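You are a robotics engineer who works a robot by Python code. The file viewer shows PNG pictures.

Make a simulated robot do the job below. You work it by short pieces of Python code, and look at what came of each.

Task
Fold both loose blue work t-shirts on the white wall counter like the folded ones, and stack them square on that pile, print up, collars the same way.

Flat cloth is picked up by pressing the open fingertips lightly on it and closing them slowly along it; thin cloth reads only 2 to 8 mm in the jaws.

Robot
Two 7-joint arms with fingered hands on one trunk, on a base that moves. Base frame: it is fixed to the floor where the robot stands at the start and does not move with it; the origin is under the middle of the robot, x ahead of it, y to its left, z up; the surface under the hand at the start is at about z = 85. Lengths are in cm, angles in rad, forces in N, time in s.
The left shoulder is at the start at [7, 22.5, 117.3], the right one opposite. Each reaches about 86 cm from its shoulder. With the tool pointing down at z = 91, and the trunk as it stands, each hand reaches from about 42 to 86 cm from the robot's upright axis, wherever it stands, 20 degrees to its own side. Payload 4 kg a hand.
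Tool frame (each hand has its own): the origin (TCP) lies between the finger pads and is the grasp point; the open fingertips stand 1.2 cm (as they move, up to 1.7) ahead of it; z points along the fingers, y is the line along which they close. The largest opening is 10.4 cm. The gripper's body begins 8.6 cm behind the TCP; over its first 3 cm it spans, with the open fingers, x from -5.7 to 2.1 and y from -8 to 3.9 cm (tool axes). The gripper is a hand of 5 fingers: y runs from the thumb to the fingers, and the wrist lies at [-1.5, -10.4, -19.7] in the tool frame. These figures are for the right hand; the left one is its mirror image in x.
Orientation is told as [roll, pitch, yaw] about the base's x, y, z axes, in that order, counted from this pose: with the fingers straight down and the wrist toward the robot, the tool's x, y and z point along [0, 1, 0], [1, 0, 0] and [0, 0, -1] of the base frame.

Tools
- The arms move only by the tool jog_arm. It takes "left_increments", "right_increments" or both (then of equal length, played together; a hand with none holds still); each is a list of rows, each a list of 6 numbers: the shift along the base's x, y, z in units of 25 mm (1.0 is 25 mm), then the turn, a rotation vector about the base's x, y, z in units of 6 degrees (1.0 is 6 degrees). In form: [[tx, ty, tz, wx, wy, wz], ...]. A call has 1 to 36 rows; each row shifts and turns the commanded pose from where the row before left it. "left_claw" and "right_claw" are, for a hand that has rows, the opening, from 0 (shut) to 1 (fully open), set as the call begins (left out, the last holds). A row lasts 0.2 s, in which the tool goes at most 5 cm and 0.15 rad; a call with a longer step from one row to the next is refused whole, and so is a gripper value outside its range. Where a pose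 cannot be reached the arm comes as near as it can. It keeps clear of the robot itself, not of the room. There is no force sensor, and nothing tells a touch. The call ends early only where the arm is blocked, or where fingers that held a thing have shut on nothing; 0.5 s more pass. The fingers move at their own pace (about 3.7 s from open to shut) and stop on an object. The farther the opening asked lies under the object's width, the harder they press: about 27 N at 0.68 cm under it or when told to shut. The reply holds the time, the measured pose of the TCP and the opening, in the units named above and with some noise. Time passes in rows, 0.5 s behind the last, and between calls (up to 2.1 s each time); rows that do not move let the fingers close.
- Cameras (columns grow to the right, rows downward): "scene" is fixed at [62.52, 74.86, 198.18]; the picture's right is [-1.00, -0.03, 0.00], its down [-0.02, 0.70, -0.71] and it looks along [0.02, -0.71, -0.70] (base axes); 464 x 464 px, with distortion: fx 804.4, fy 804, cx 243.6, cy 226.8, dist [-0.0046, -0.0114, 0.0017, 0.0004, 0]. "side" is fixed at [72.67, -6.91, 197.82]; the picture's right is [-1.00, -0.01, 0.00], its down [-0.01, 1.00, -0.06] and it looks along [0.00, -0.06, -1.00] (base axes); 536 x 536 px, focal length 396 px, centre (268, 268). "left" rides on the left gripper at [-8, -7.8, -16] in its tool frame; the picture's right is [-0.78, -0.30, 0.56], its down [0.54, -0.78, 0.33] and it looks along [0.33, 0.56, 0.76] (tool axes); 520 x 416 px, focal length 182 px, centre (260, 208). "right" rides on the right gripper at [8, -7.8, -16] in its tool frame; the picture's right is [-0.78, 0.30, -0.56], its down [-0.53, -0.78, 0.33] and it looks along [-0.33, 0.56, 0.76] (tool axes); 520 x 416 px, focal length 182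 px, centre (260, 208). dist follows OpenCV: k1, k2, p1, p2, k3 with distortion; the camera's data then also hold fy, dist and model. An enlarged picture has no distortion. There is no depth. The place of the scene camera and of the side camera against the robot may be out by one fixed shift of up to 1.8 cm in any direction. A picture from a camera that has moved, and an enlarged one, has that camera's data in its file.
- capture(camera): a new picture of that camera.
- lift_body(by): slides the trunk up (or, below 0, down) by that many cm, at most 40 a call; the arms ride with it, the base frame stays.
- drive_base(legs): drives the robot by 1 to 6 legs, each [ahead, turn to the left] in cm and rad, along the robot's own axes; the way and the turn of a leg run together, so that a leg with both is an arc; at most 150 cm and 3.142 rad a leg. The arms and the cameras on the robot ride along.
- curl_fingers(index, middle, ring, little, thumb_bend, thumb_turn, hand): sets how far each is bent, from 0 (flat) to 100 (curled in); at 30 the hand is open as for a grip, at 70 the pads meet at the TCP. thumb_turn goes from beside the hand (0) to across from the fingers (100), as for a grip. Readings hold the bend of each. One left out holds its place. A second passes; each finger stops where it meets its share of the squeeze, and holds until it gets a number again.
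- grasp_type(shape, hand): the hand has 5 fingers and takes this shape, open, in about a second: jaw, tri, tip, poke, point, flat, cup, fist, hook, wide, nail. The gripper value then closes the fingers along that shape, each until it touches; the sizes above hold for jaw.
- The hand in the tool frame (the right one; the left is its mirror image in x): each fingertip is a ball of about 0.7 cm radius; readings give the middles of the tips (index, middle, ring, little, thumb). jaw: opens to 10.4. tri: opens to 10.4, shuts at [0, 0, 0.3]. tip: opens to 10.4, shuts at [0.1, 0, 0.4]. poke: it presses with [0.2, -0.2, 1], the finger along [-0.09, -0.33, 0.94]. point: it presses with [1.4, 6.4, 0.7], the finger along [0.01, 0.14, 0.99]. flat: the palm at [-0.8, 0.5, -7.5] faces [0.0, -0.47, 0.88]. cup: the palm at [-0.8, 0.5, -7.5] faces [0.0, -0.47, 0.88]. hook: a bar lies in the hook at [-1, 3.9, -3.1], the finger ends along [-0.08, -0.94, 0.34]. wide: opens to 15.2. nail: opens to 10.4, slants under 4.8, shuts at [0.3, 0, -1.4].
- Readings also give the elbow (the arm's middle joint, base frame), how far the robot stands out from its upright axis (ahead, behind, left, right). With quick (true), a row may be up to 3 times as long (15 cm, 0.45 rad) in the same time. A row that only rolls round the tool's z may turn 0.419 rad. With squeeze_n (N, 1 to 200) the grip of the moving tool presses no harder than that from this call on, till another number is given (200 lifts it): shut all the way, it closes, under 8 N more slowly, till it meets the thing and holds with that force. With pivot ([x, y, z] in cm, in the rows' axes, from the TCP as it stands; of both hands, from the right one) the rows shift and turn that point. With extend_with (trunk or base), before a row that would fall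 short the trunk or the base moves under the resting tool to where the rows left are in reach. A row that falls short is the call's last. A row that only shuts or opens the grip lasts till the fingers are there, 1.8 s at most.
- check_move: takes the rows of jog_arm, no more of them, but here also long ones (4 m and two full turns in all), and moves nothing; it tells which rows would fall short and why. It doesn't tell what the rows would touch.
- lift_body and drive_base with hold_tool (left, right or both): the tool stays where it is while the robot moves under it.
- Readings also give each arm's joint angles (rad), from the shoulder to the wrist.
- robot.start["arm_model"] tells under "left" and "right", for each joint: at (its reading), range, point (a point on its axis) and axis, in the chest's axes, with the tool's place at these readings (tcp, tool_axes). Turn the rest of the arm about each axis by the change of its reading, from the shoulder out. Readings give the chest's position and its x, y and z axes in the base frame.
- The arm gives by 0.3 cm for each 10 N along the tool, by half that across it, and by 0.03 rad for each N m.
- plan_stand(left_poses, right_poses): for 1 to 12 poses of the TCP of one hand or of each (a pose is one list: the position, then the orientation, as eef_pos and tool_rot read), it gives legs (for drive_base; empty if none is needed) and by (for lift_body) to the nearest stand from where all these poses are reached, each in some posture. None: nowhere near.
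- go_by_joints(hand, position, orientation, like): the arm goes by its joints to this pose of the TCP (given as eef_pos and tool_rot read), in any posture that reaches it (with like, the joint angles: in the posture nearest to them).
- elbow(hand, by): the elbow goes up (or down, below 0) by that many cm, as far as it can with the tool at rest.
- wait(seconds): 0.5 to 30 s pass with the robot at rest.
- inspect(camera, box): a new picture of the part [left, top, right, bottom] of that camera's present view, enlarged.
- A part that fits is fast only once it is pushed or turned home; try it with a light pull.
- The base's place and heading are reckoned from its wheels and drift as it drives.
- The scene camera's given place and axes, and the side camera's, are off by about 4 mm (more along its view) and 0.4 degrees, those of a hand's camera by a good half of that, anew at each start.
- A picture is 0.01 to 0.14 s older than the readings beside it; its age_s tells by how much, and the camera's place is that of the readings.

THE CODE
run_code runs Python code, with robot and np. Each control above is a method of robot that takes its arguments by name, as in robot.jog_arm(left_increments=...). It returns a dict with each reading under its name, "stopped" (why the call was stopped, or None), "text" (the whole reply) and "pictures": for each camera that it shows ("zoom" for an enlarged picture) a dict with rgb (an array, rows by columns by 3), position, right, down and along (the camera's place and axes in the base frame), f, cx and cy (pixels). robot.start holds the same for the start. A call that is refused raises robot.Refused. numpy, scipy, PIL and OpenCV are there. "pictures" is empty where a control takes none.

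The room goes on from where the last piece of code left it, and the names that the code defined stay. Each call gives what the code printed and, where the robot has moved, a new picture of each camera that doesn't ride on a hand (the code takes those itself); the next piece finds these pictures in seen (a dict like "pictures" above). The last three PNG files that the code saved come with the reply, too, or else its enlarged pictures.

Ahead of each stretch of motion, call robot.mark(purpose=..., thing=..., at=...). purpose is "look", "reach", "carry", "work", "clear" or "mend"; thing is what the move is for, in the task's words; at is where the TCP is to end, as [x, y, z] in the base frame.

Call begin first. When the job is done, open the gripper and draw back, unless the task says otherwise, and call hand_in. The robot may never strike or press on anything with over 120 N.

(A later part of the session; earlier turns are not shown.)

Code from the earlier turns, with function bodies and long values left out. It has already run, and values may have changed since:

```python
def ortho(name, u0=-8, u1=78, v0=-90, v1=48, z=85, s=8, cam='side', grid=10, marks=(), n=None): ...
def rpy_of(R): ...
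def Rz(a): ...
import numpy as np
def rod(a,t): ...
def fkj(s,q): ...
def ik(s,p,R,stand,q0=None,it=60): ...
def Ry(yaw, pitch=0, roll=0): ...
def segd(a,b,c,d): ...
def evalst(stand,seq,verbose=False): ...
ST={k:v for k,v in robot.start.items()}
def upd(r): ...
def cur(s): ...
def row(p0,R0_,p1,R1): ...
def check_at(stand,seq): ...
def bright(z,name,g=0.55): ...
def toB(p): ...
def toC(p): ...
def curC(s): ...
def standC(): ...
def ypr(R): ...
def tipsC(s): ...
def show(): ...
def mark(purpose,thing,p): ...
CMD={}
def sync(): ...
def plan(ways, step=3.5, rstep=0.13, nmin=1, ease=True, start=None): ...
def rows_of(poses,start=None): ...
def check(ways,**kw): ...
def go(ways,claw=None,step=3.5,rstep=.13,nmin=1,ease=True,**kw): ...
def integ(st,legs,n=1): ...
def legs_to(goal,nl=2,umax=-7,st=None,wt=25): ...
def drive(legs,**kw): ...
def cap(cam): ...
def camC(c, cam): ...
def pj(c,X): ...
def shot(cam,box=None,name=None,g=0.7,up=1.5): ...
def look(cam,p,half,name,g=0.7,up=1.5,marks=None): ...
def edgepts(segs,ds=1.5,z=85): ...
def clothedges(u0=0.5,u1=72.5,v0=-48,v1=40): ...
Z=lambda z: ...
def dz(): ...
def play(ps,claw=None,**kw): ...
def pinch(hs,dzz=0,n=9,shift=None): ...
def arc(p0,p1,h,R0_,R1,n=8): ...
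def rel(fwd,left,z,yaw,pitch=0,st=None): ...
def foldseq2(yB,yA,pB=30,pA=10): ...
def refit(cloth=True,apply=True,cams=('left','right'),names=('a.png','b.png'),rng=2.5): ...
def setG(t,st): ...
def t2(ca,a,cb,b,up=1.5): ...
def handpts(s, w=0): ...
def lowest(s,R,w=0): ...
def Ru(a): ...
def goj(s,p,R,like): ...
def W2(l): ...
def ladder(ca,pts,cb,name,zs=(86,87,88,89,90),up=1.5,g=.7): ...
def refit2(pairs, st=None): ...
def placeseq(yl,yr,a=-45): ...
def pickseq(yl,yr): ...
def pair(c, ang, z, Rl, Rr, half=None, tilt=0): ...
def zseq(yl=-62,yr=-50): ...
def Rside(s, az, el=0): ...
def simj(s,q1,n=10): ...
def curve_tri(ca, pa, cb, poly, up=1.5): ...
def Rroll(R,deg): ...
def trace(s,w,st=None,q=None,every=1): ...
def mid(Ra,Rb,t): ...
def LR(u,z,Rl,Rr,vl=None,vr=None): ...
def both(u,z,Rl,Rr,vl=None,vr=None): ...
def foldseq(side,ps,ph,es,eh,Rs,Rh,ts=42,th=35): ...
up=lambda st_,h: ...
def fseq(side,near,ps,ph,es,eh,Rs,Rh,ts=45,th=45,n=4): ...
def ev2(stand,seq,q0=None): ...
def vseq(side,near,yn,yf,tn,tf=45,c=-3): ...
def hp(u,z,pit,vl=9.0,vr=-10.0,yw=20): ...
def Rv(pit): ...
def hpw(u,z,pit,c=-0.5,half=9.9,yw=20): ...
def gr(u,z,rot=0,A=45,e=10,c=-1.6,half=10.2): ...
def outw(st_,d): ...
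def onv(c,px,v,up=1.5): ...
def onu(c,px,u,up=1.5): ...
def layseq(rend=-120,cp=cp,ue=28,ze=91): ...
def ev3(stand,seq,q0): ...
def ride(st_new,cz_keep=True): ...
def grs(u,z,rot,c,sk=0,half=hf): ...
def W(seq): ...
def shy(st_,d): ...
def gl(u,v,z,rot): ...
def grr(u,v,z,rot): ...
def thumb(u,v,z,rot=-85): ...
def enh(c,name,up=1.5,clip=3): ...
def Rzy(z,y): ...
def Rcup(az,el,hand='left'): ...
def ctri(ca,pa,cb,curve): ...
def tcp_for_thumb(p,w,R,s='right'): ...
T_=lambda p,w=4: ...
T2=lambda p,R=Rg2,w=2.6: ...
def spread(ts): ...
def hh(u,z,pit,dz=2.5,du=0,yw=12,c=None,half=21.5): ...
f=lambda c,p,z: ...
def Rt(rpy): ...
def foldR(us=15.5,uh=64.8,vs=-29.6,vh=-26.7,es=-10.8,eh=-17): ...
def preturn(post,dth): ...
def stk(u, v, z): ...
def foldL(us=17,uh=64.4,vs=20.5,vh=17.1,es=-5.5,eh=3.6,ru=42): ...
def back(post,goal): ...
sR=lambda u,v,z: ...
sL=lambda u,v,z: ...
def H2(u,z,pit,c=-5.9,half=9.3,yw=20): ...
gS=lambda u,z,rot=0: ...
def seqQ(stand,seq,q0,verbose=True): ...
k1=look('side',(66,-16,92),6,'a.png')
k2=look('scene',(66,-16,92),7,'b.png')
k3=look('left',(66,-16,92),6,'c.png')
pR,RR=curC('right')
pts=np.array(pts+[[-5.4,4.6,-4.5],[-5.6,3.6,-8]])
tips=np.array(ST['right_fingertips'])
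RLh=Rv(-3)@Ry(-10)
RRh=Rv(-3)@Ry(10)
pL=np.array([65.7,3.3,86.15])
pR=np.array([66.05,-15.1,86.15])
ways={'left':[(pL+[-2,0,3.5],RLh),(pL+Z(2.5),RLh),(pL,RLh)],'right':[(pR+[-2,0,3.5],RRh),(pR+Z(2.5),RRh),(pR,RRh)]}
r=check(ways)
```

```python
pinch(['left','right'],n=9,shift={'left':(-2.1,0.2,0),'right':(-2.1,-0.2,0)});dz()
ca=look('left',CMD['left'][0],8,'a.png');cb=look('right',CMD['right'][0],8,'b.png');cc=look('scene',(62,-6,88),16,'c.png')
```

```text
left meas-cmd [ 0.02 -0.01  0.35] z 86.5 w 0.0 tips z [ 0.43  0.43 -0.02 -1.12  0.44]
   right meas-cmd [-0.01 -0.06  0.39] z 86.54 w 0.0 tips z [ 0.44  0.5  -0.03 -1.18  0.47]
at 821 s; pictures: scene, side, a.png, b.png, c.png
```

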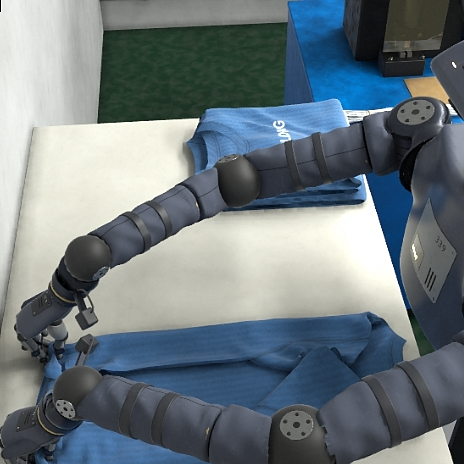

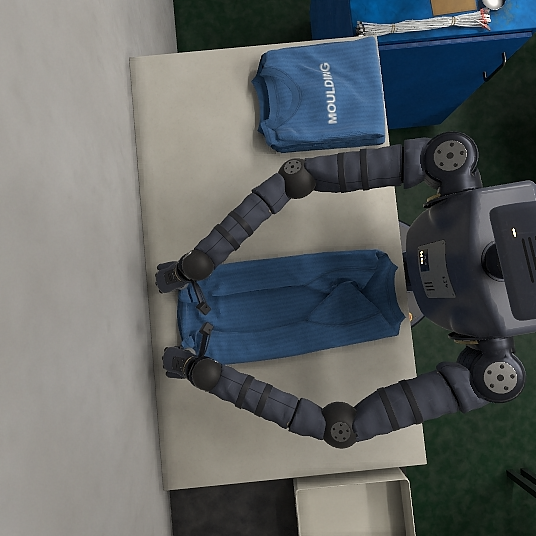

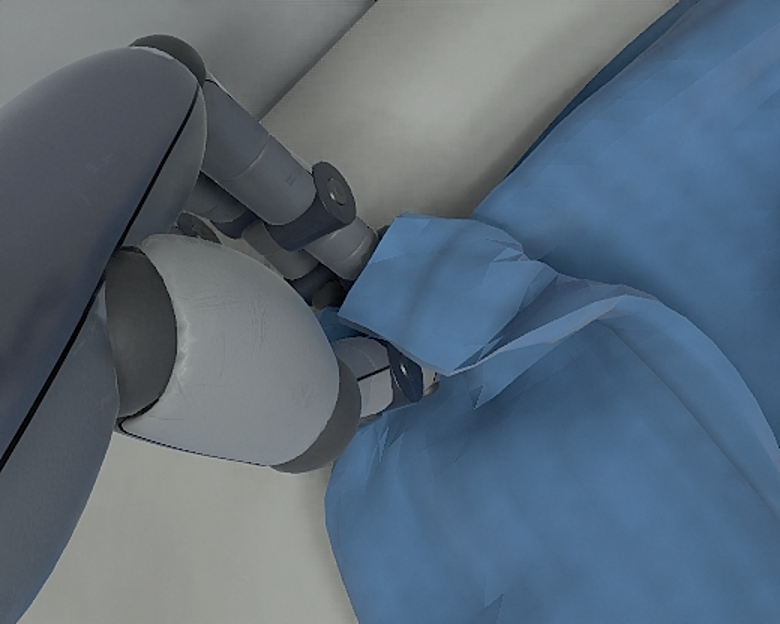

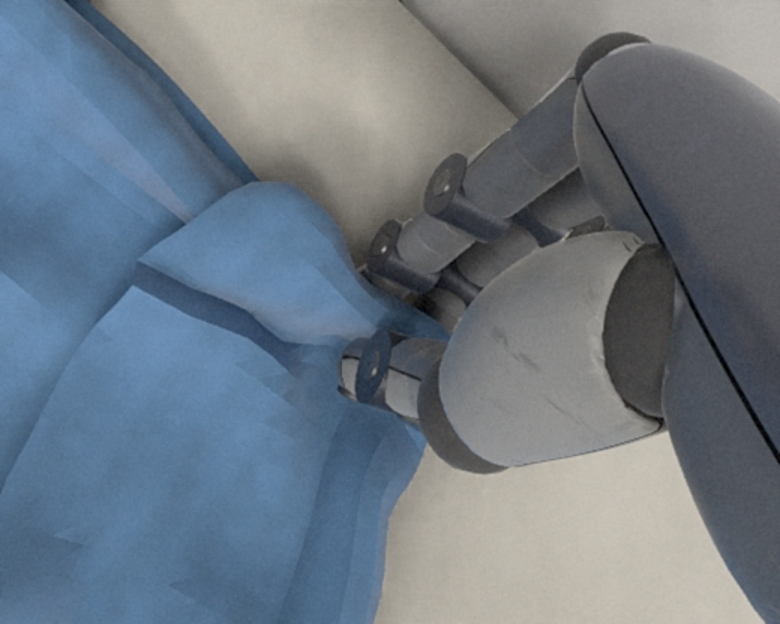

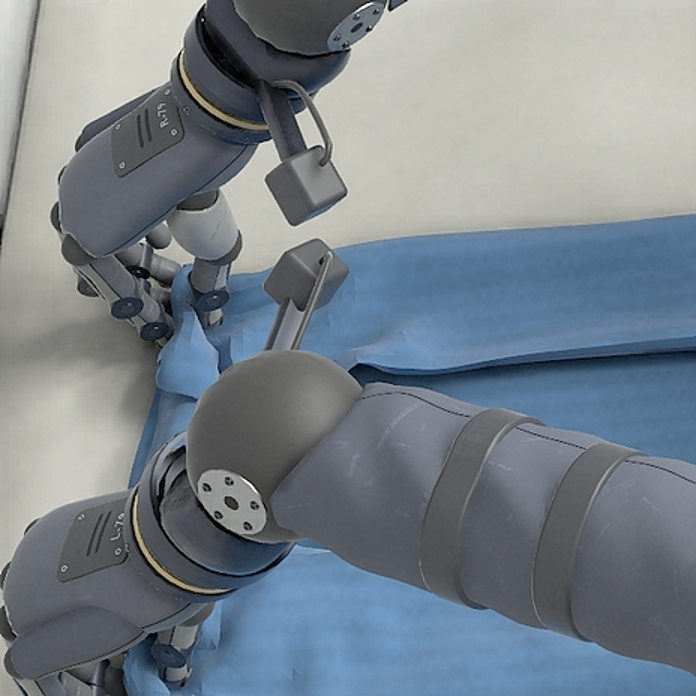

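```python
sq=[H2(62.8,90,0,-5.9,9.4,14),H2(53,99.5,15,-6.2,9.5,20),H2(41,109,30,-6.6,9.5,20)]
r=check(W(sq));print(r)
if 'every row' in r:
    mark('work','blue work t-shirt: fold it in half',(8,2,90))
    go(W(sq),step=2.5);show()
    cL=shot('left',None,'a.png');cR=shot('right',None,'b.png')
    cS=shot('scene',[110,180,394,464],'c.png')
```

```text
every row is in reach
t 825.1 stopped None stand [-10.26 -13.64   4.94 114.88]
  left [ 41.01   2.91 108.98] [-22.45  28.07  11.  ] w 0.0 q [1.712, 0.965, -1.471, 2.337, 0.716, -1.171, 1.075]
  right [ 40.97 -16.22 108.99] [ 23.05  27.9  -11.29] w 0.0 q [1.353, 0.576, -1.089, 2.334, 0.508, -1.744, 1.031]
at 825 s; pictures: scene, side, a.png, b.png, c.png
```

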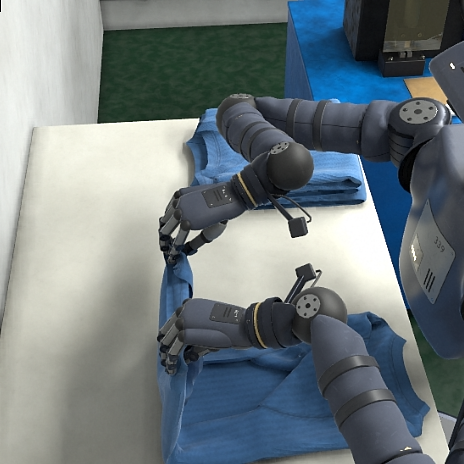

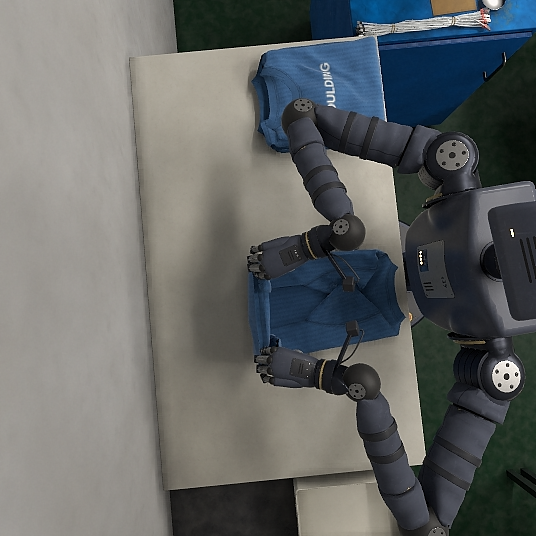

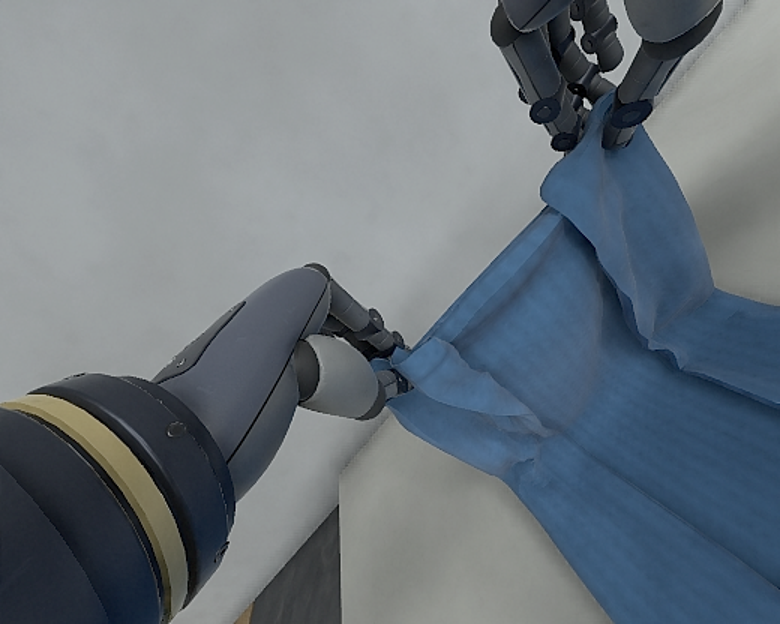

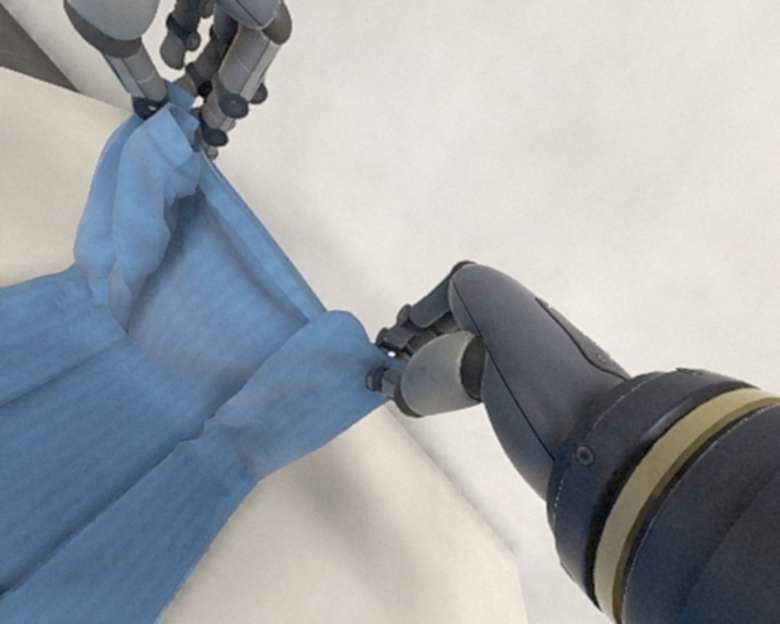

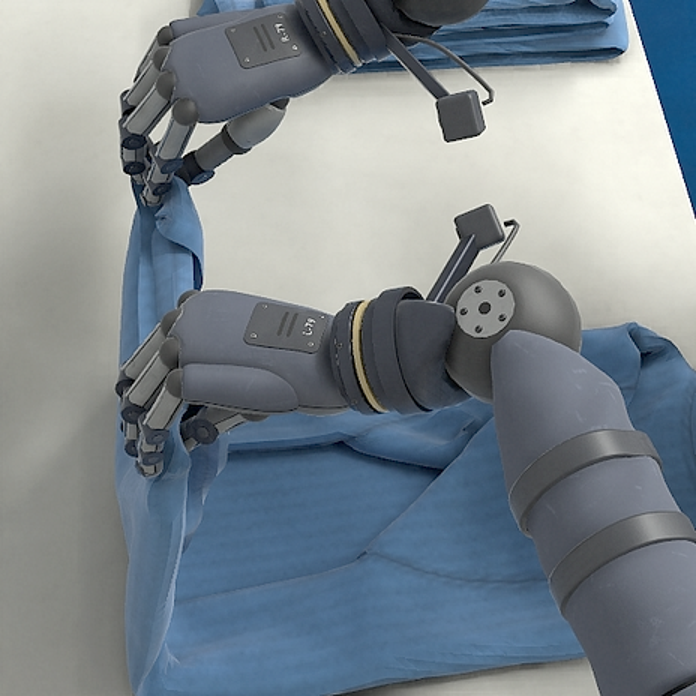

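```python
lg=legs_to((-39,-8,0),2);print(lg)
tr=integ(standC(),np.array(lg),4);print(np.round(tr,2))
q={s:np.array(ST[s+'_joint angles']) for s in('left','right')};now={s:CMD[s] for s in q}
for t_ in tr:q=seqQ((t_[0],t_[1],t_[2],114.9),[now],q)
```

```text
[[-13.8, -0.514], [-15.77, 0.428]]
[[-13.7  -13.72  -0.04]
 [-17.13 -13.35  -0.17]
 [-20.48 -12.55  -0.3 ]
 [-23.71 -11.32  -0.43]
 [-27.37  -9.88  -0.32]
 [-31.18  -8.84  -0.21]
 [-35.07  -8.21  -0.11]
 [-39.    -8.     0.  ]]
0 left e=0.0 q=[ 1.71  1.11 -1.48  2.31  0.73 -1.14  1.02] right e=0.0 q=[ 1.37  0.43 -1.14  2.11  0.48 -1.57  0.95]
0 left e=0.0 q=[ 1.71  1.26 -1.48  2.29  0.74 -1.11  0.98] right e=0.0 q=[ 1.39  0.27 -1.17  1.89  0.49 -1.39  0.86]
0 left e=0.0 q=[ 1.71  1.4  -1.48  2.26  0.75 -1.09  0.94] right e=0.0 q=[ 1.42  0.11 -1.2   1.64  0.52 -1.22  0.77]
0 left e=0.0 q=[ 1.71  1.53 -1.48  2.23  0.76 -1.08  0.9 ] right e=0.0 q=[ 1.45 -0.08 -1.22  1.38  0.58 -1.04  0.65]
0 left e=0.0 q=[ 1.69  1.25 -1.5   2.03  0.72 -1.03  0.91] right e=0.0 q=[ 1.45  0.04 -1.19  1.33  0.6  -1.01  0.6 ]
0 left e=0.0 q=[ 1.68  0.98 -1.51  1.79  0.73 -0.95  0.87] right e=0.0 q=[ 1.45  0.14 -1.17  1.28  0.63 -0.97  0.55]
0 left e=0.0 q=[ 1.67  0.72 -1.52  1.5   0.78 -0.85  0.78] right e=0.0 q=[ 1.46  0.24 -1.15  1.21  0.66 -0.93  0.5 ]
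0 left e=0.0 q=[ 1.67  0.44 -1.54  1.15  0.9  -0.71  0.61] right e=0.0 q=[ 1.46  0.33 -1.13  1.13  0.69 -0.89  0.44]
at 825 s; pictures: none, as the robot has not moved
```

```python
r=drive(lg,hold_tool='both');print([l for l in r['text'].split('\n') if 'short' in l]);show()
sq=[H2(26.5,99.5,40,-7.0,9.5),H2(13.5,90.8,48,-7.3,9.5)]
t=check(W(sq));print(t)
ca=look('scene',(40,-6,103),16,'a.png',marks=list(tipsC('left'))+list(tipsC('right')))
cb=look('side',(40,-6,103),16,'b.png',marks=list(tipsC('left'))+list(tipsC('right')))
cc=shot('left',None,'c.png')
```

```text
[]
t 834.3 stopped None stand [-39.76  -7.18  -1.36 114.96]
  left [ 40.68   2.46 109.03] [-23.19  28.07  11.12] w 0.0 q [1.663, 0.456, -1.525, 1.173, 0.876, -0.731, 0.635]
  right [ 40.45 -16.66 108.98] [ 22.42  27.79 -11.  ] w 0.0 q [1.461, 0.311, -1.117, 1.103, 0.707, -0.874, 0.408]
every row is in reach
at 835 s; pictures: scene, side, a.png, b.png, c.png
```

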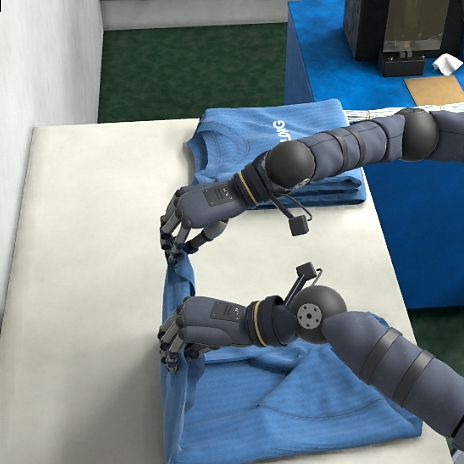

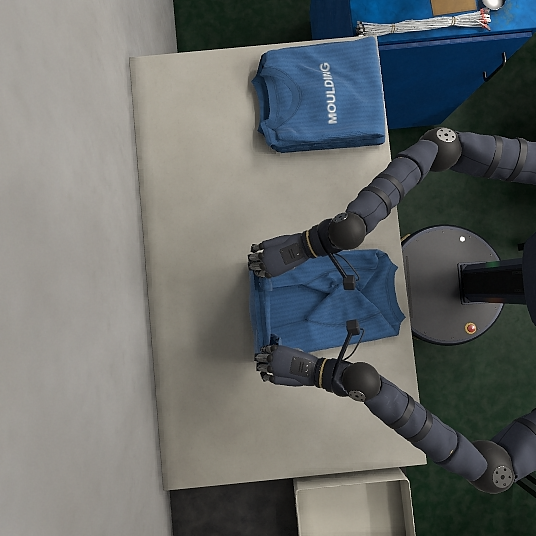

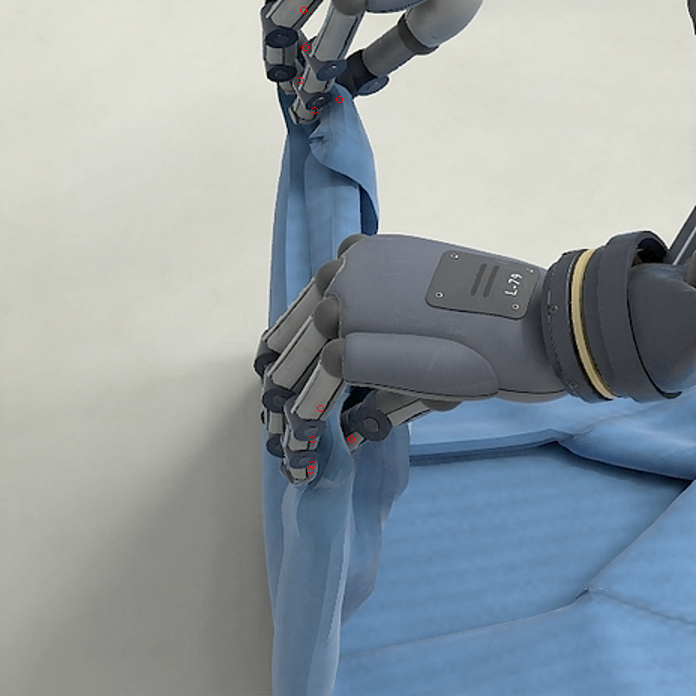

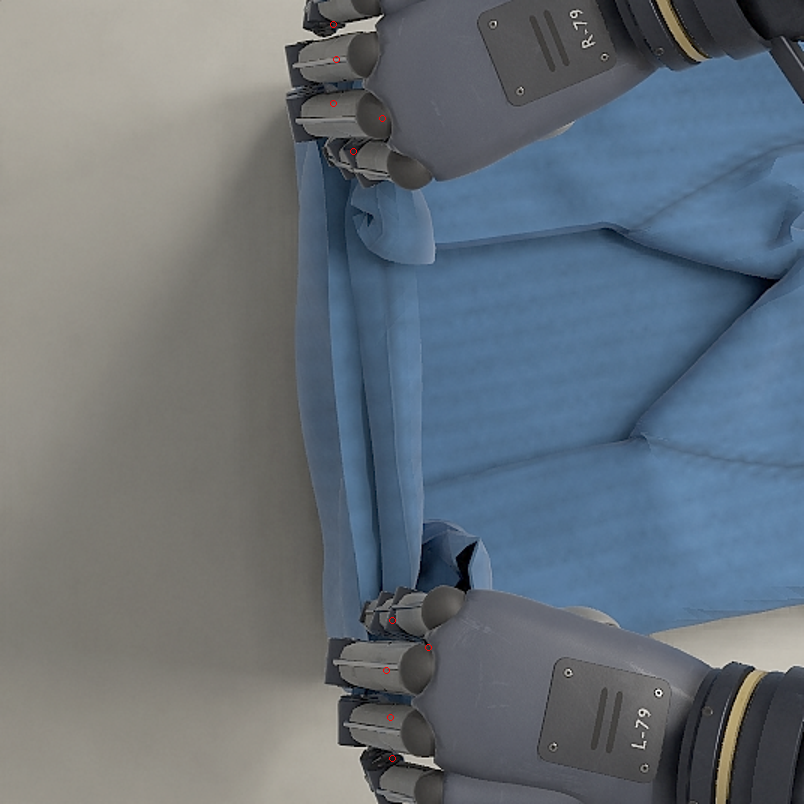

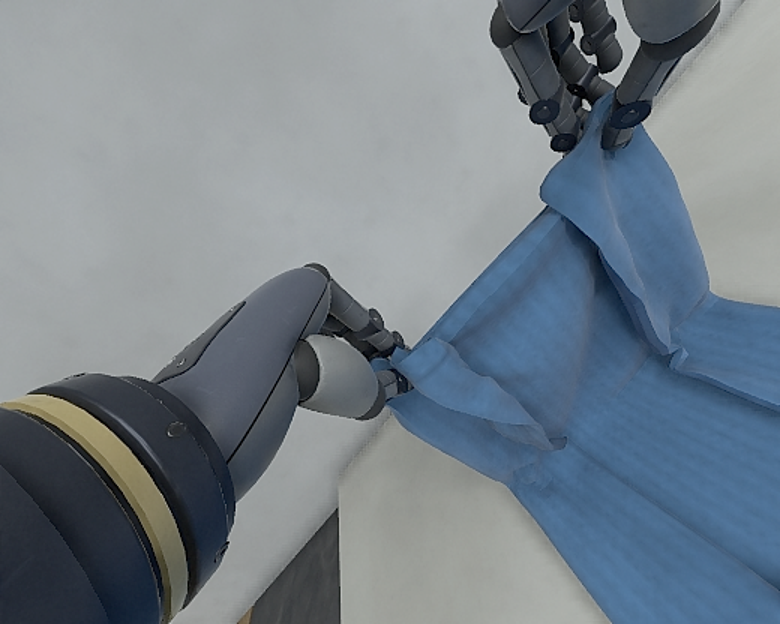

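```python
go(W(sq),step=2.5);show()
cL=shot('left',None,'a.png');cR=shot('right',None,'b.png')
ortho('c.png',-10,50,-36,24,z=86.5,s=12,grid=5)
```

```text
t 838.2 stopped None stand [-39.76  -7.18  -1.36 114.98]
  left [13.51  2.19 90.83] [-28.46  44.29  20.63] w 0.0 q [1.016, 0.829, -1.649, 2.248, -0.524, -1.281, 1.419]
  right [ 13.45 -16.76  90.83] [ 28.55  44.12 -20.91] w 0.0 q [0.641, 0.733, -1.216, 2.215, -0.522, -1.1, 1.11]
at 839 s; pictures: scene, side, a.png, b.png, c.png
```

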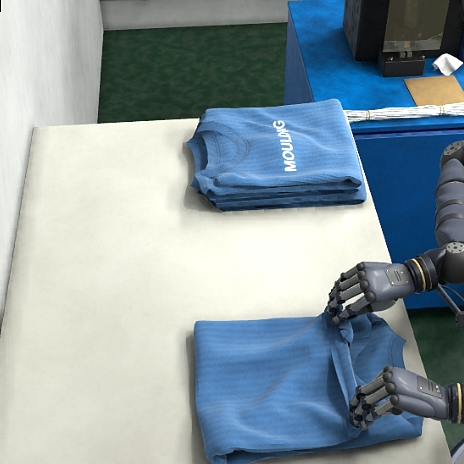

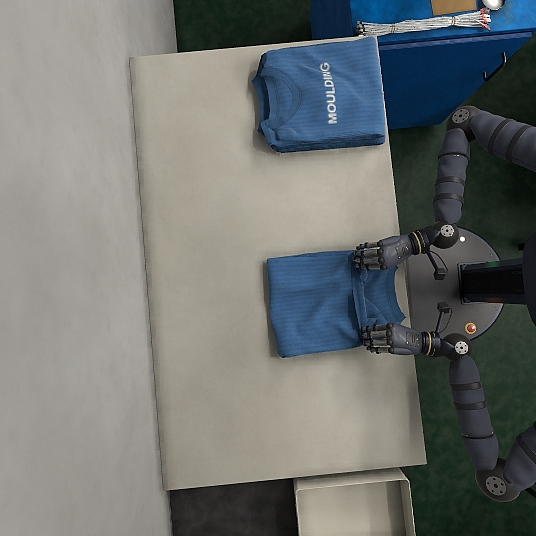

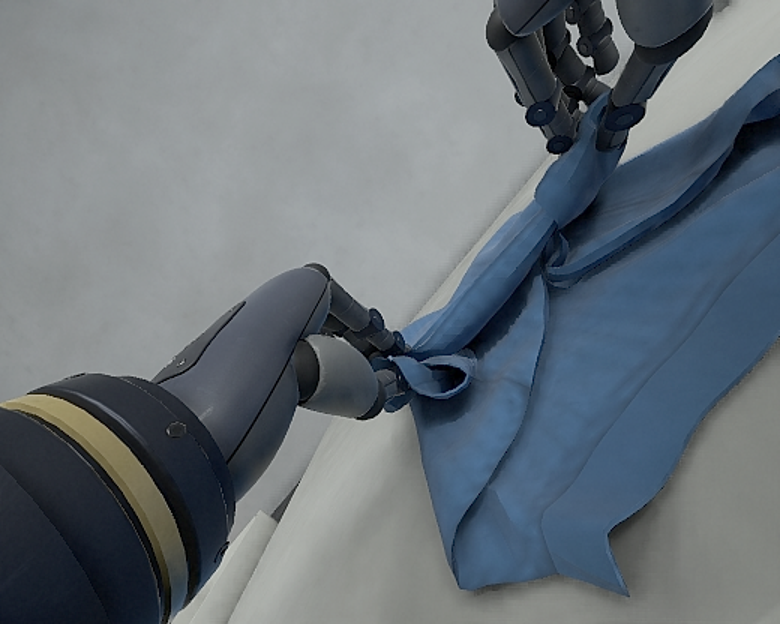

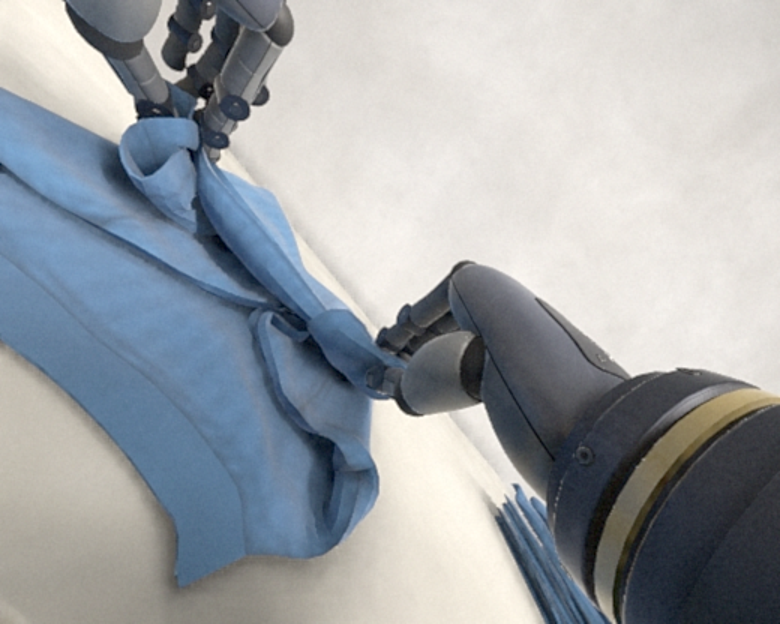

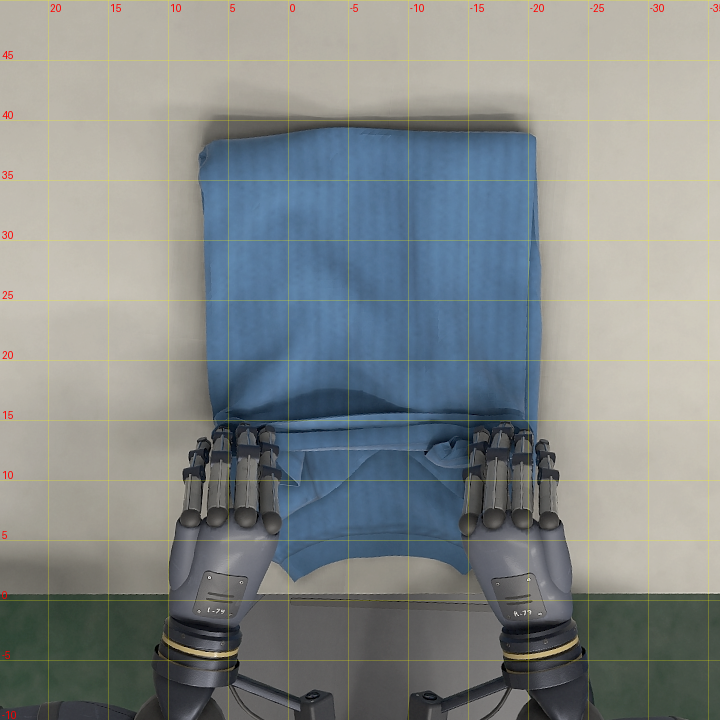

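```python
RLe=Rv(48)@Ry(-20);RRe=Rv(48)@Ry(20)
w={'left':[((11,1.9,91.2),RLe),((8.3,1.8,90.0),RLe)],'right':[((10.5,-17.1,91.2),RRe),((7.4,-17.3,90.0),RRe)]}
t=check(w);print(t)
if 'every row' in t:
    go(w,step=1.5);show()
    cL=shot('left',None,'a.png');cR=shot('right',None,'b.png')
    ortho('c.png',-10,50,-36,24,z=86.5,s=12,grid=5)
```

```text
every row is in reach
t 843.2 stopped None stand [-39.76  -7.18  -1.36 115.  ]
  left [ 8.24  1.84 90.05] [-28.46  44.29  20.63] w 0.0 q [0.937, 0.827, -1.71, 2.363, -0.635, -1.412, 1.395]
  right [  7.35 -17.27  90.  ] [ 28.55  44.12 -21.03] w 0.0 q [0.525, 0.792, -1.274, 2.363, -0.665, -1.189, 1.127]
at 844 s; pictures: scene, side, a.png, b.png, c.png
```

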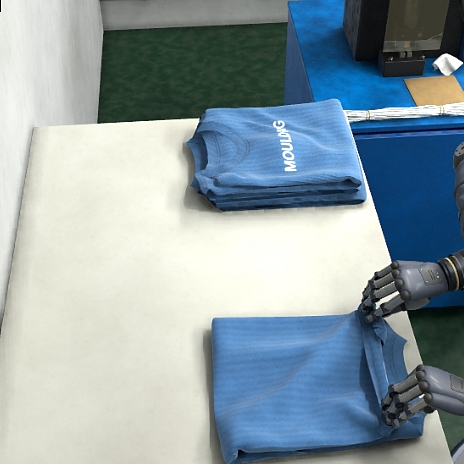

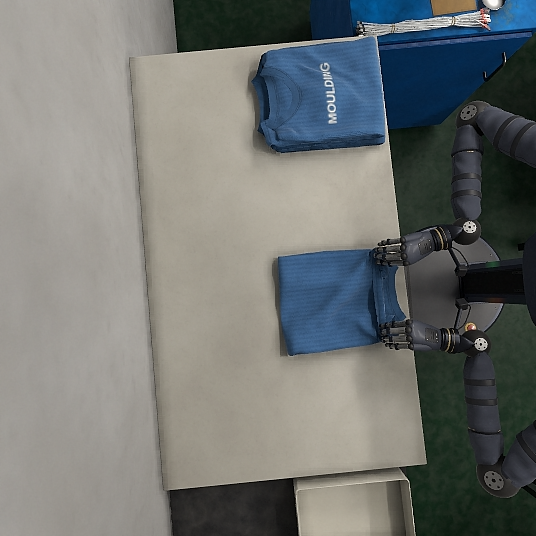

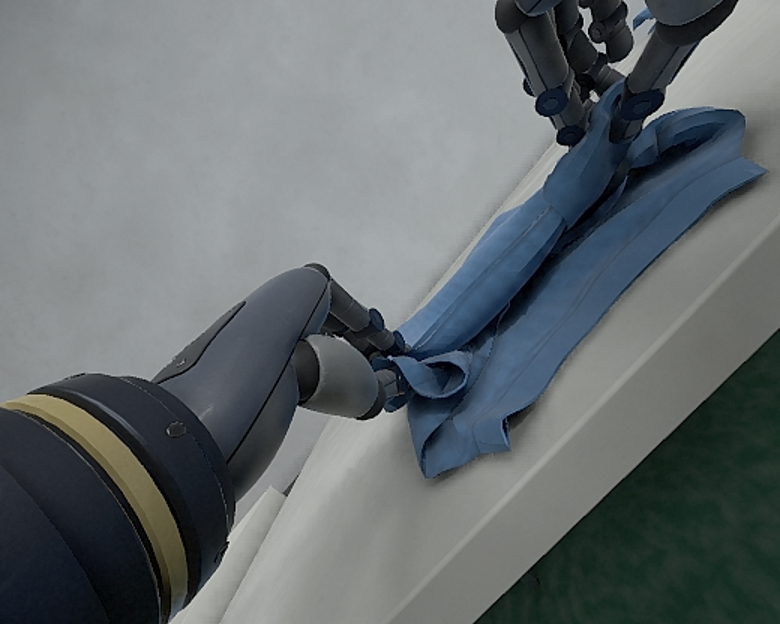

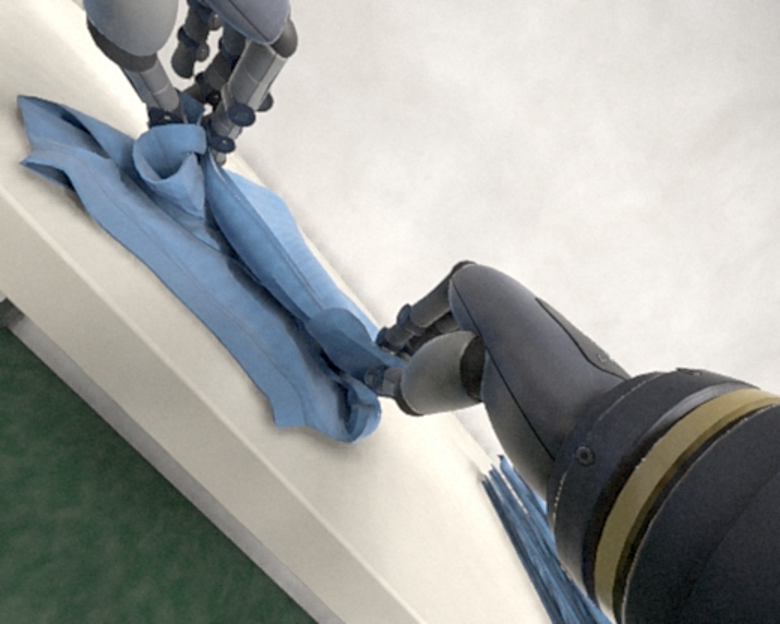

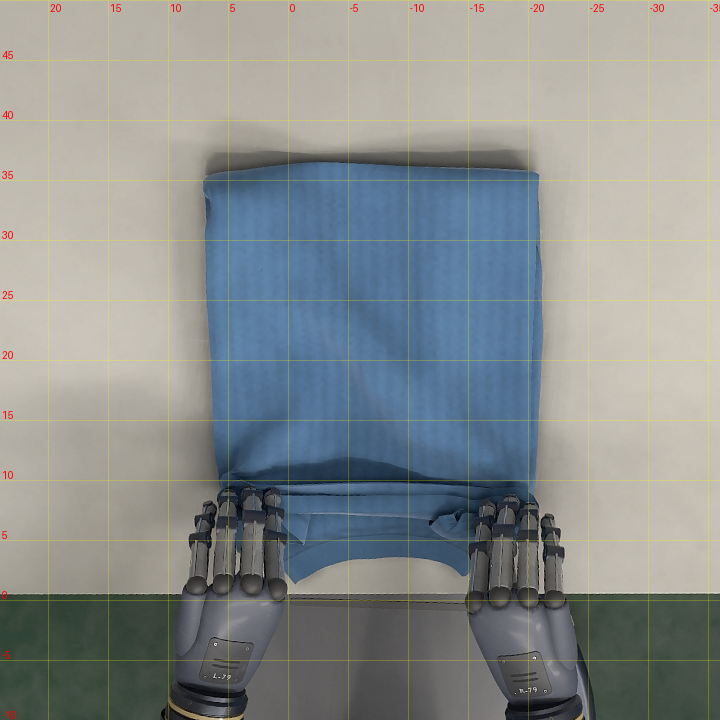

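```python
mark('clear','blue work t-shirt',(9,7,96))
upd(robot.lift_body(by=11,hold_tool='both'));sync()
pl,Rl=CMD['left'];pr,Rr=CMD['right']
ps={'left':[(pl+np.array([-0.15*k,0,0.04*k]),Rl) for k in range(1,6)],'right':[(pr+np.array([-0.15*k,0,0.04*k]),Rr) for k in range(1,6)]}
w={'left':[(pl+[-3.4,0.5,1.2],Rl),((9,6.5,96),Ry(-25,20))],'right':[(pr+[-3.0,-0.5,1.2],Rr),((9,-21.5,96),Ry(25,20))]}
t=check({s:[ps[s][-1]]+w[s] for s in w});print(t)
if 'every row' in t:
    play(ps,claw={'left':3.3,'right':3.3})
    go(w,step=2.0);show()
    cL=shot('left',None,'a.png');cS=shot('scene',[190,270,464,464],'b.png')
    ortho('c.png',-10,50,-36,24,z=86.5,s=12,grid=5)
```

```text
every row is in reach
t 849.4 stopped None stand [-39.76  -7.18  -1.36 125.96]
  left [ 9.04  6.49 96.08] [-24.74  20.     0.29] w 3.28 q [1.194, 1.084, -1.724, 2.283, 0.094, -0.855, 1.379]
  right [  9.02 -21.53  96.11] [24.77 20.4   0.11] w 3.42 q [0.822, 1.025, -1.283, 2.244, 0.222, -0.846, 1.07]
at 849 s; pictures: scene, side, a.png, b.png, c.png
```

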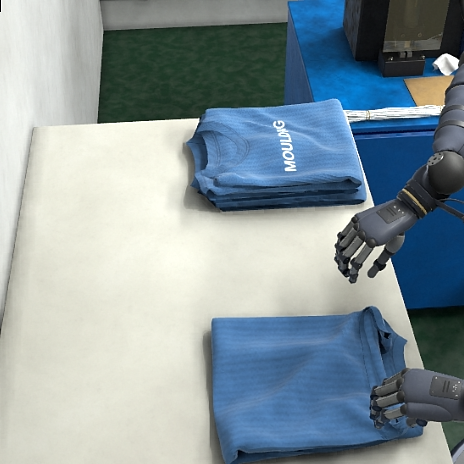

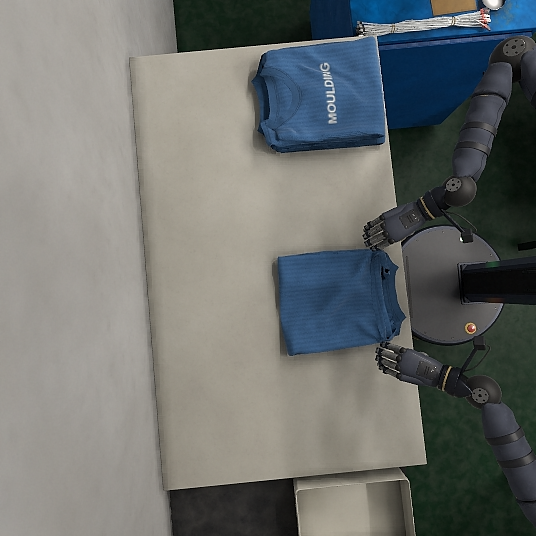

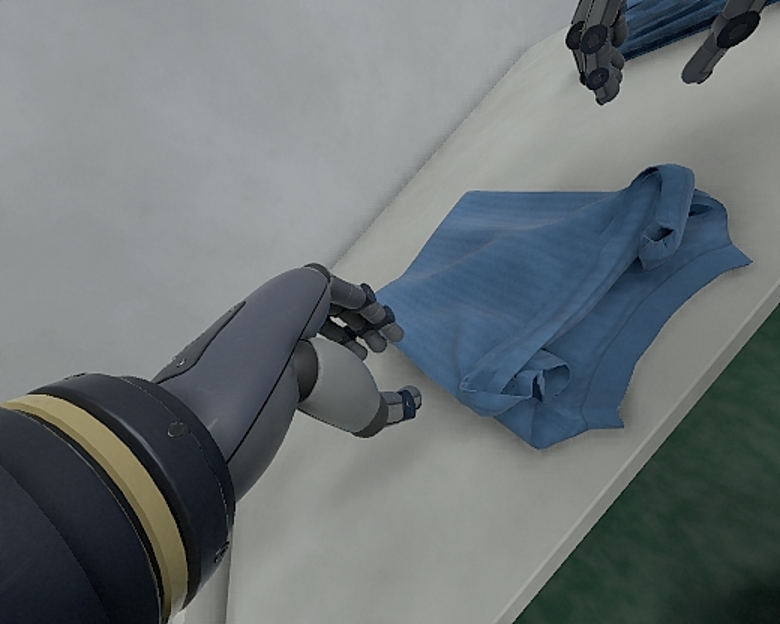

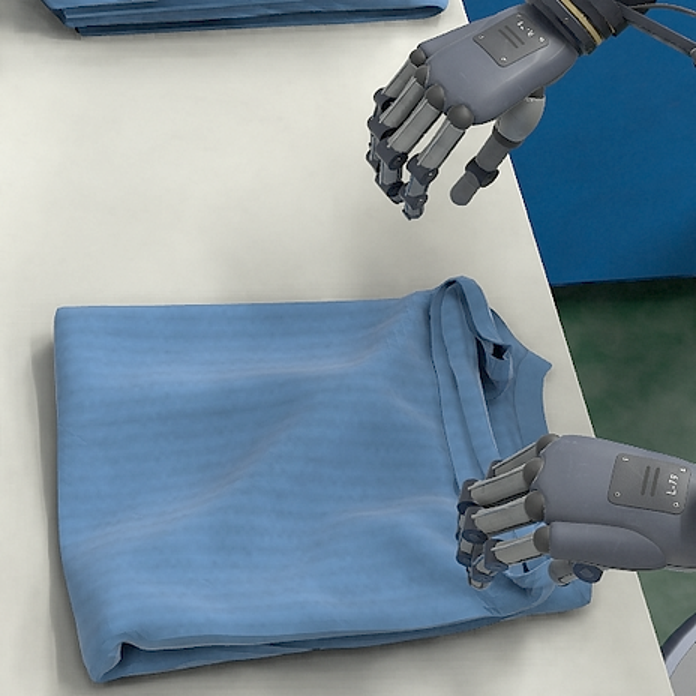

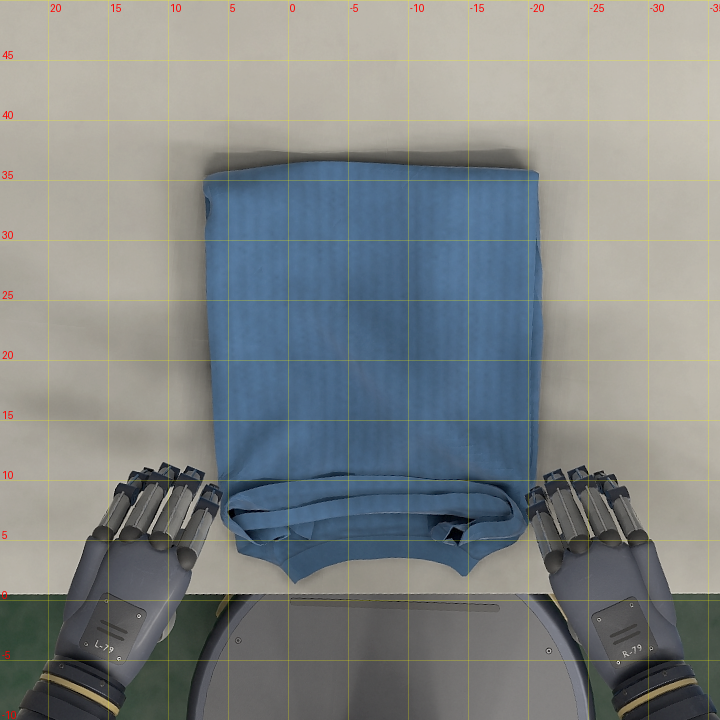

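```python
h1=look('left',(7,-3,88),12,'a.png');enh(h1,'a.png')
h2=look('right',(7,-12,88),12,'b.png');enh(h2,'b.png')
h3=look('side',(7,-7.5,88),15,'c.png');enh(h3,'c.png')
```

```text
at 849 s; pictures: a.png, b.png, c.png
```

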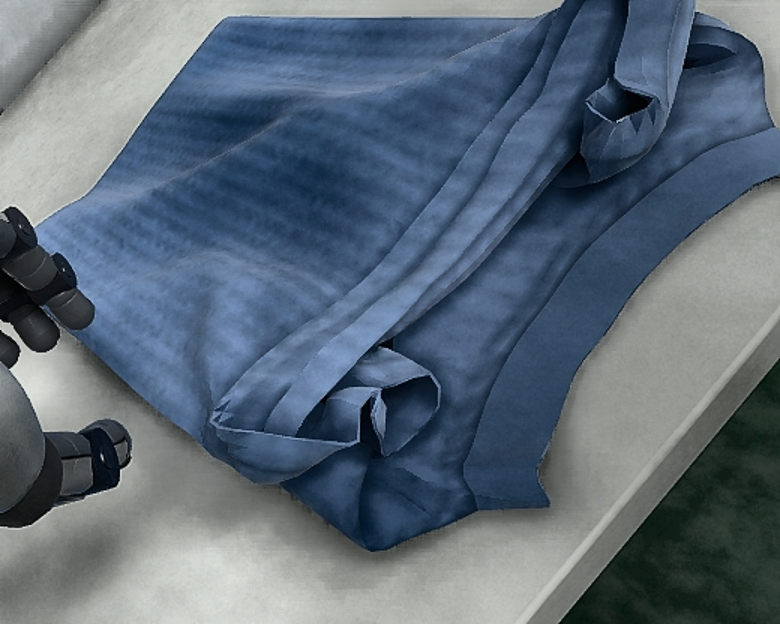

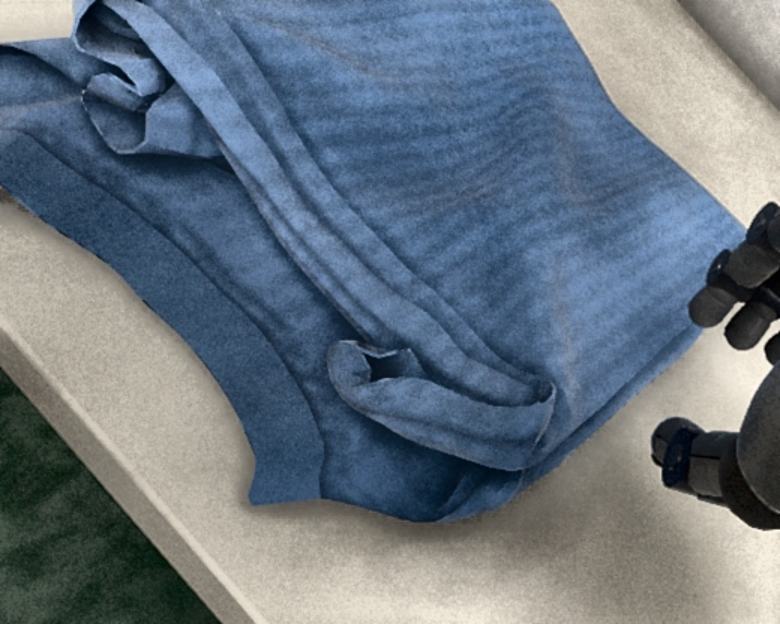

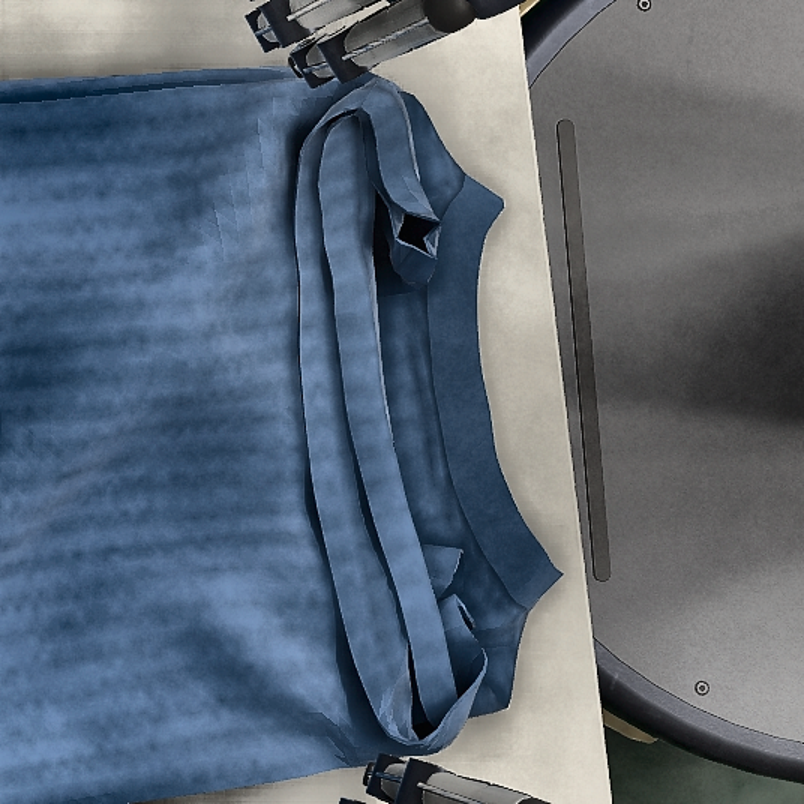

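```python
print('neckL',f(h1,(549,506),85.2),f(h3,(562,574),85.2))
print('neckR',f(h2,(250,504),85.2),f(h3,(504,205),85.2))
print('shL',f(h1,(372,550),85.3),f(h3,(510,707),85.3))
pairs=[(f(h1,(549,506),85.2),f(h3,(562,574),85.2)),(f(h2,(250,504),85.2),f(h3,(504,205),85.2)),(f(h1,(372,550),85.3),f(h3,(510,707),85.3))]
polyh=[(370,78),(320,120),(300,160),(296,240),(300,380),(312,510),(335,620),(375,730),(420,755)]
for p in [(215,415),(280,345),(350,292),(430,200),(500,110)]:print('hemL',p,curve_tri(h1,p,h3,polyh))
for p in [(553,385),(490,352),(420,280),(330,190),(260,70)]:print('hemR',p,curve_tri(h2,p,h3,polyh))
print('LR',t2(h1,(655,97),h2,(412,350)),t2(h1,(586,100),h2,(400,385)))
```

```text
neckL [ 0.58 -0.39 85.2 ] [ 0.9  -0.43 85.2 ]
neckR [  0.91 -14.76  85.2 ] [  1.49 -14.63  85.2 ]
shL [ 3.4   4.33 85.3 ] [ 3.48  4.36 85.3 ]
hemL (215, 415) (array([ 9.3,  4.5, 88.9]), np.float64(0.2))
hemL (280, 345) (array([10.3,  0.3, 87.5]), np.float64(0.6))
hemL (350, 292) (array([10.4, -3.8, 86.2]), np.float64(0.7))
hemL (430, 200) (array([10.3, -9.3, 86.3]), np.float64(0.3))
hemL (500, 110) (array([ 10.1, -14.1,  87.1]), np.float64(0.5))
hemR (553, 385) (array([  9.4, -18.1,  89.2]), np.float64(0.2))
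hemR (490, 352) (array([  9.9, -15.1,  87. ]), np.float64(0.5))
hemR (420, 280) (array([ 10.2, -10.4,  86.3]), np.float64(0.4))
hemR (330, 190) (array([10.2, -4.4, 85.7]), np.float64(0.3))
hemR (260, 70) (array([10.2,  1. , 87.7]), np.float64(0.4))
LR (array([  5.2, -14. ,  89. ]), np.float64(1.43)) (array([  6.4, -14.3,  87.5]), np.float64(1.2))
at 849 s; pictures: none, as the robot has not moved
```

```python
show()
refit2(pairs);sync()
RaL=Rv(-8)@Ry(-15);RaR=Rv(-8)@Ry(15)
tmL=np.array([1.08,4.65,.4]);tmR=np.array([-1.08,4.65,.4])
def FS(u,z,vl=2.2,vr=-16.4,dzr=.15):
    return {'left':(np.array([u,vl,z])-RaL@tmL,RaL),'right':(np.array([u,vr,z+dzr])-RaR@tmR,RaR)}
sq=[FS(13.2,92),FS(12.9,87.8),FS(9,87.75),FS(6,87.6),FS(3.0,87.4),FS(2.5,91.5)]
print(check(W(sq)))
q={s:np.array(ST[s+'_joint angles']) for s in('left','right')}
seqQ(standC(),sq,q)
for k in (1,4):
    p,R=sq[k]['left'];print('thumb',p+R@[0,-4.8,.3],'cam',p+R@[-8,-7.8,-16],sq[k]['right'][0]+RaR@[8,-7.8,-16])
```

```text
t 849.4 stopped None stand [-39.76  -7.18  -1.36 125.96]
  left [ 9.04  6.49 96.08] [-24.74  20.     0.29] w 3.28 q [1.194, 1.084, -1.724, 2.283, 0.094, -0.855, 1.379]
  right [  9.02 -21.53  96.11] [24.77 20.4   0.11] w 3.42 q [0.822, 1.025, -1.283, 2.244, 0.222, -0.846, 1.07]
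refit2 [ 0.37 -0.46] 0.6966622684922683 [-0.03  0.07 -0.12 -0.1   0.15  0.03]
every row is in reach
0 left e=0.0 q=[ 1.37  0.75 -1.74  2.04  0.82 -1.13  1.25] right e=0.0 q=[ 1.03  0.68 -1.33  2.02  0.73 -1.35  1.04]
1 left e=0.0 q=[ 1.29  0.73 -1.78  1.99  0.72 -1.08  1.28] right e=0.0 q=[ 0.96  0.67 -1.37  1.97  0.65 -1.27  1.05]
2 left e=0.0 q=[ 1.26  0.77 -1.8   2.12  0.64 -1.14  1.37] right e=0.0 q=[ 0.92  0.71 -1.39  2.09  0.58 -1.32  1.13]
3 left e=0.0 q=[ 1.24  0.78 -1.81  2.21  0.57 -1.19  1.43] right e=0.0 q=[ 0.88  0.73 -1.41  2.18  0.53 -1.36  1.18]
4 left e=0.0 q=[ 1.2   0.79 -1.83  2.29  0.5  -1.25  1.49] right e=0.0 q=[ 0.85  0.74 -1.44  2.27  0.46 -1.41  1.24]
5 left e=0.0 q=[ 1.28  0.81 -1.79  2.38  0.61 -1.32  1.48] right e=0.0 q=[ 0.91  0.75 -1.39  2.35  0.56 -1.5   1.25]
thumb [ 3.6   3.6  89.21] cam [  0.95  -3.35 106.04] [  0.95 -10.85 106.19]
thumb [-6.3   3.6  88.81] cam [ -8.95  -3.35 105.64] [ -8.95 -10.85 105.79]
at 849 s; pictures: scene, side
```

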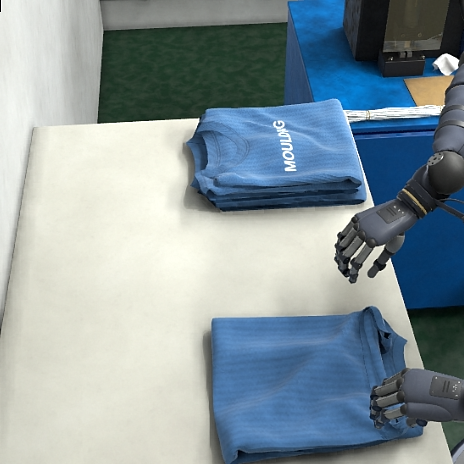

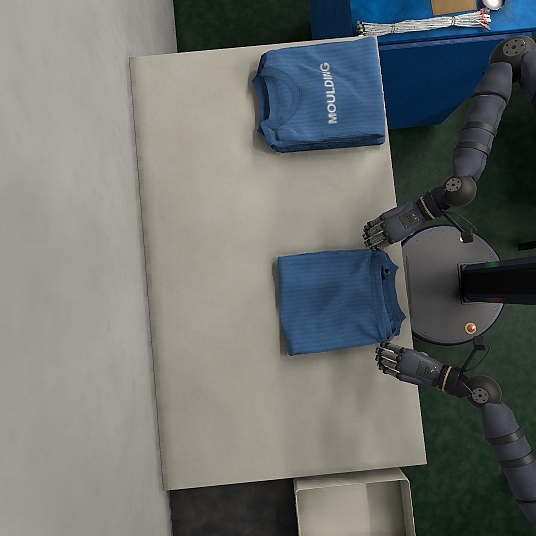

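```python
mark('work','blue work t-shirt: smooth the turned-back hem',sq[4]['left'][0])
go(W(sq[:2]),claw={'left':8,'right':8},step=1.6,nmin=9);dz()
a1=look('left',(10,1,87),9,'a.png');
go(W(sq[2:]),step=1.5);show()
h2=look('right',(5,-8,87),14,'b.png');enh(h2,'b.png')
ortho('c.png',-10,50,-36,24,z=86.5,s=12,grid=5)
```

```text
left meas-cmd [-0.03 -0.02 -0.03] z 88.83 w 8.12 tips z [ 0.36  0.4  -0.03 -1.56  0.29]
   right meas-cmd [-0.03 -0.01 -0.  ] z 89.01 w 7.92 tips z [ 0.38  0.34 -0.01 -1.51  0.27]
t 854.6 stopped None stand [-39.39  -7.64  -0.66 125.96]
  left [-2.22  2.35 92.52] [-15.45  -7.79  -2.18] w 8.14 q [1.267, 0.819, -1.782, 2.391, 0.6, -1.328, 1.485]
  right [ -2.26 -16.62  92.69] [15.26 -7.91  2.01] w 7.94 q [0.895, 0.745, -1.375, 2.361, 0.559, -1.515, 1.241]
at 855 s; pictures: scene, side, a.png, b.png, c.png
```

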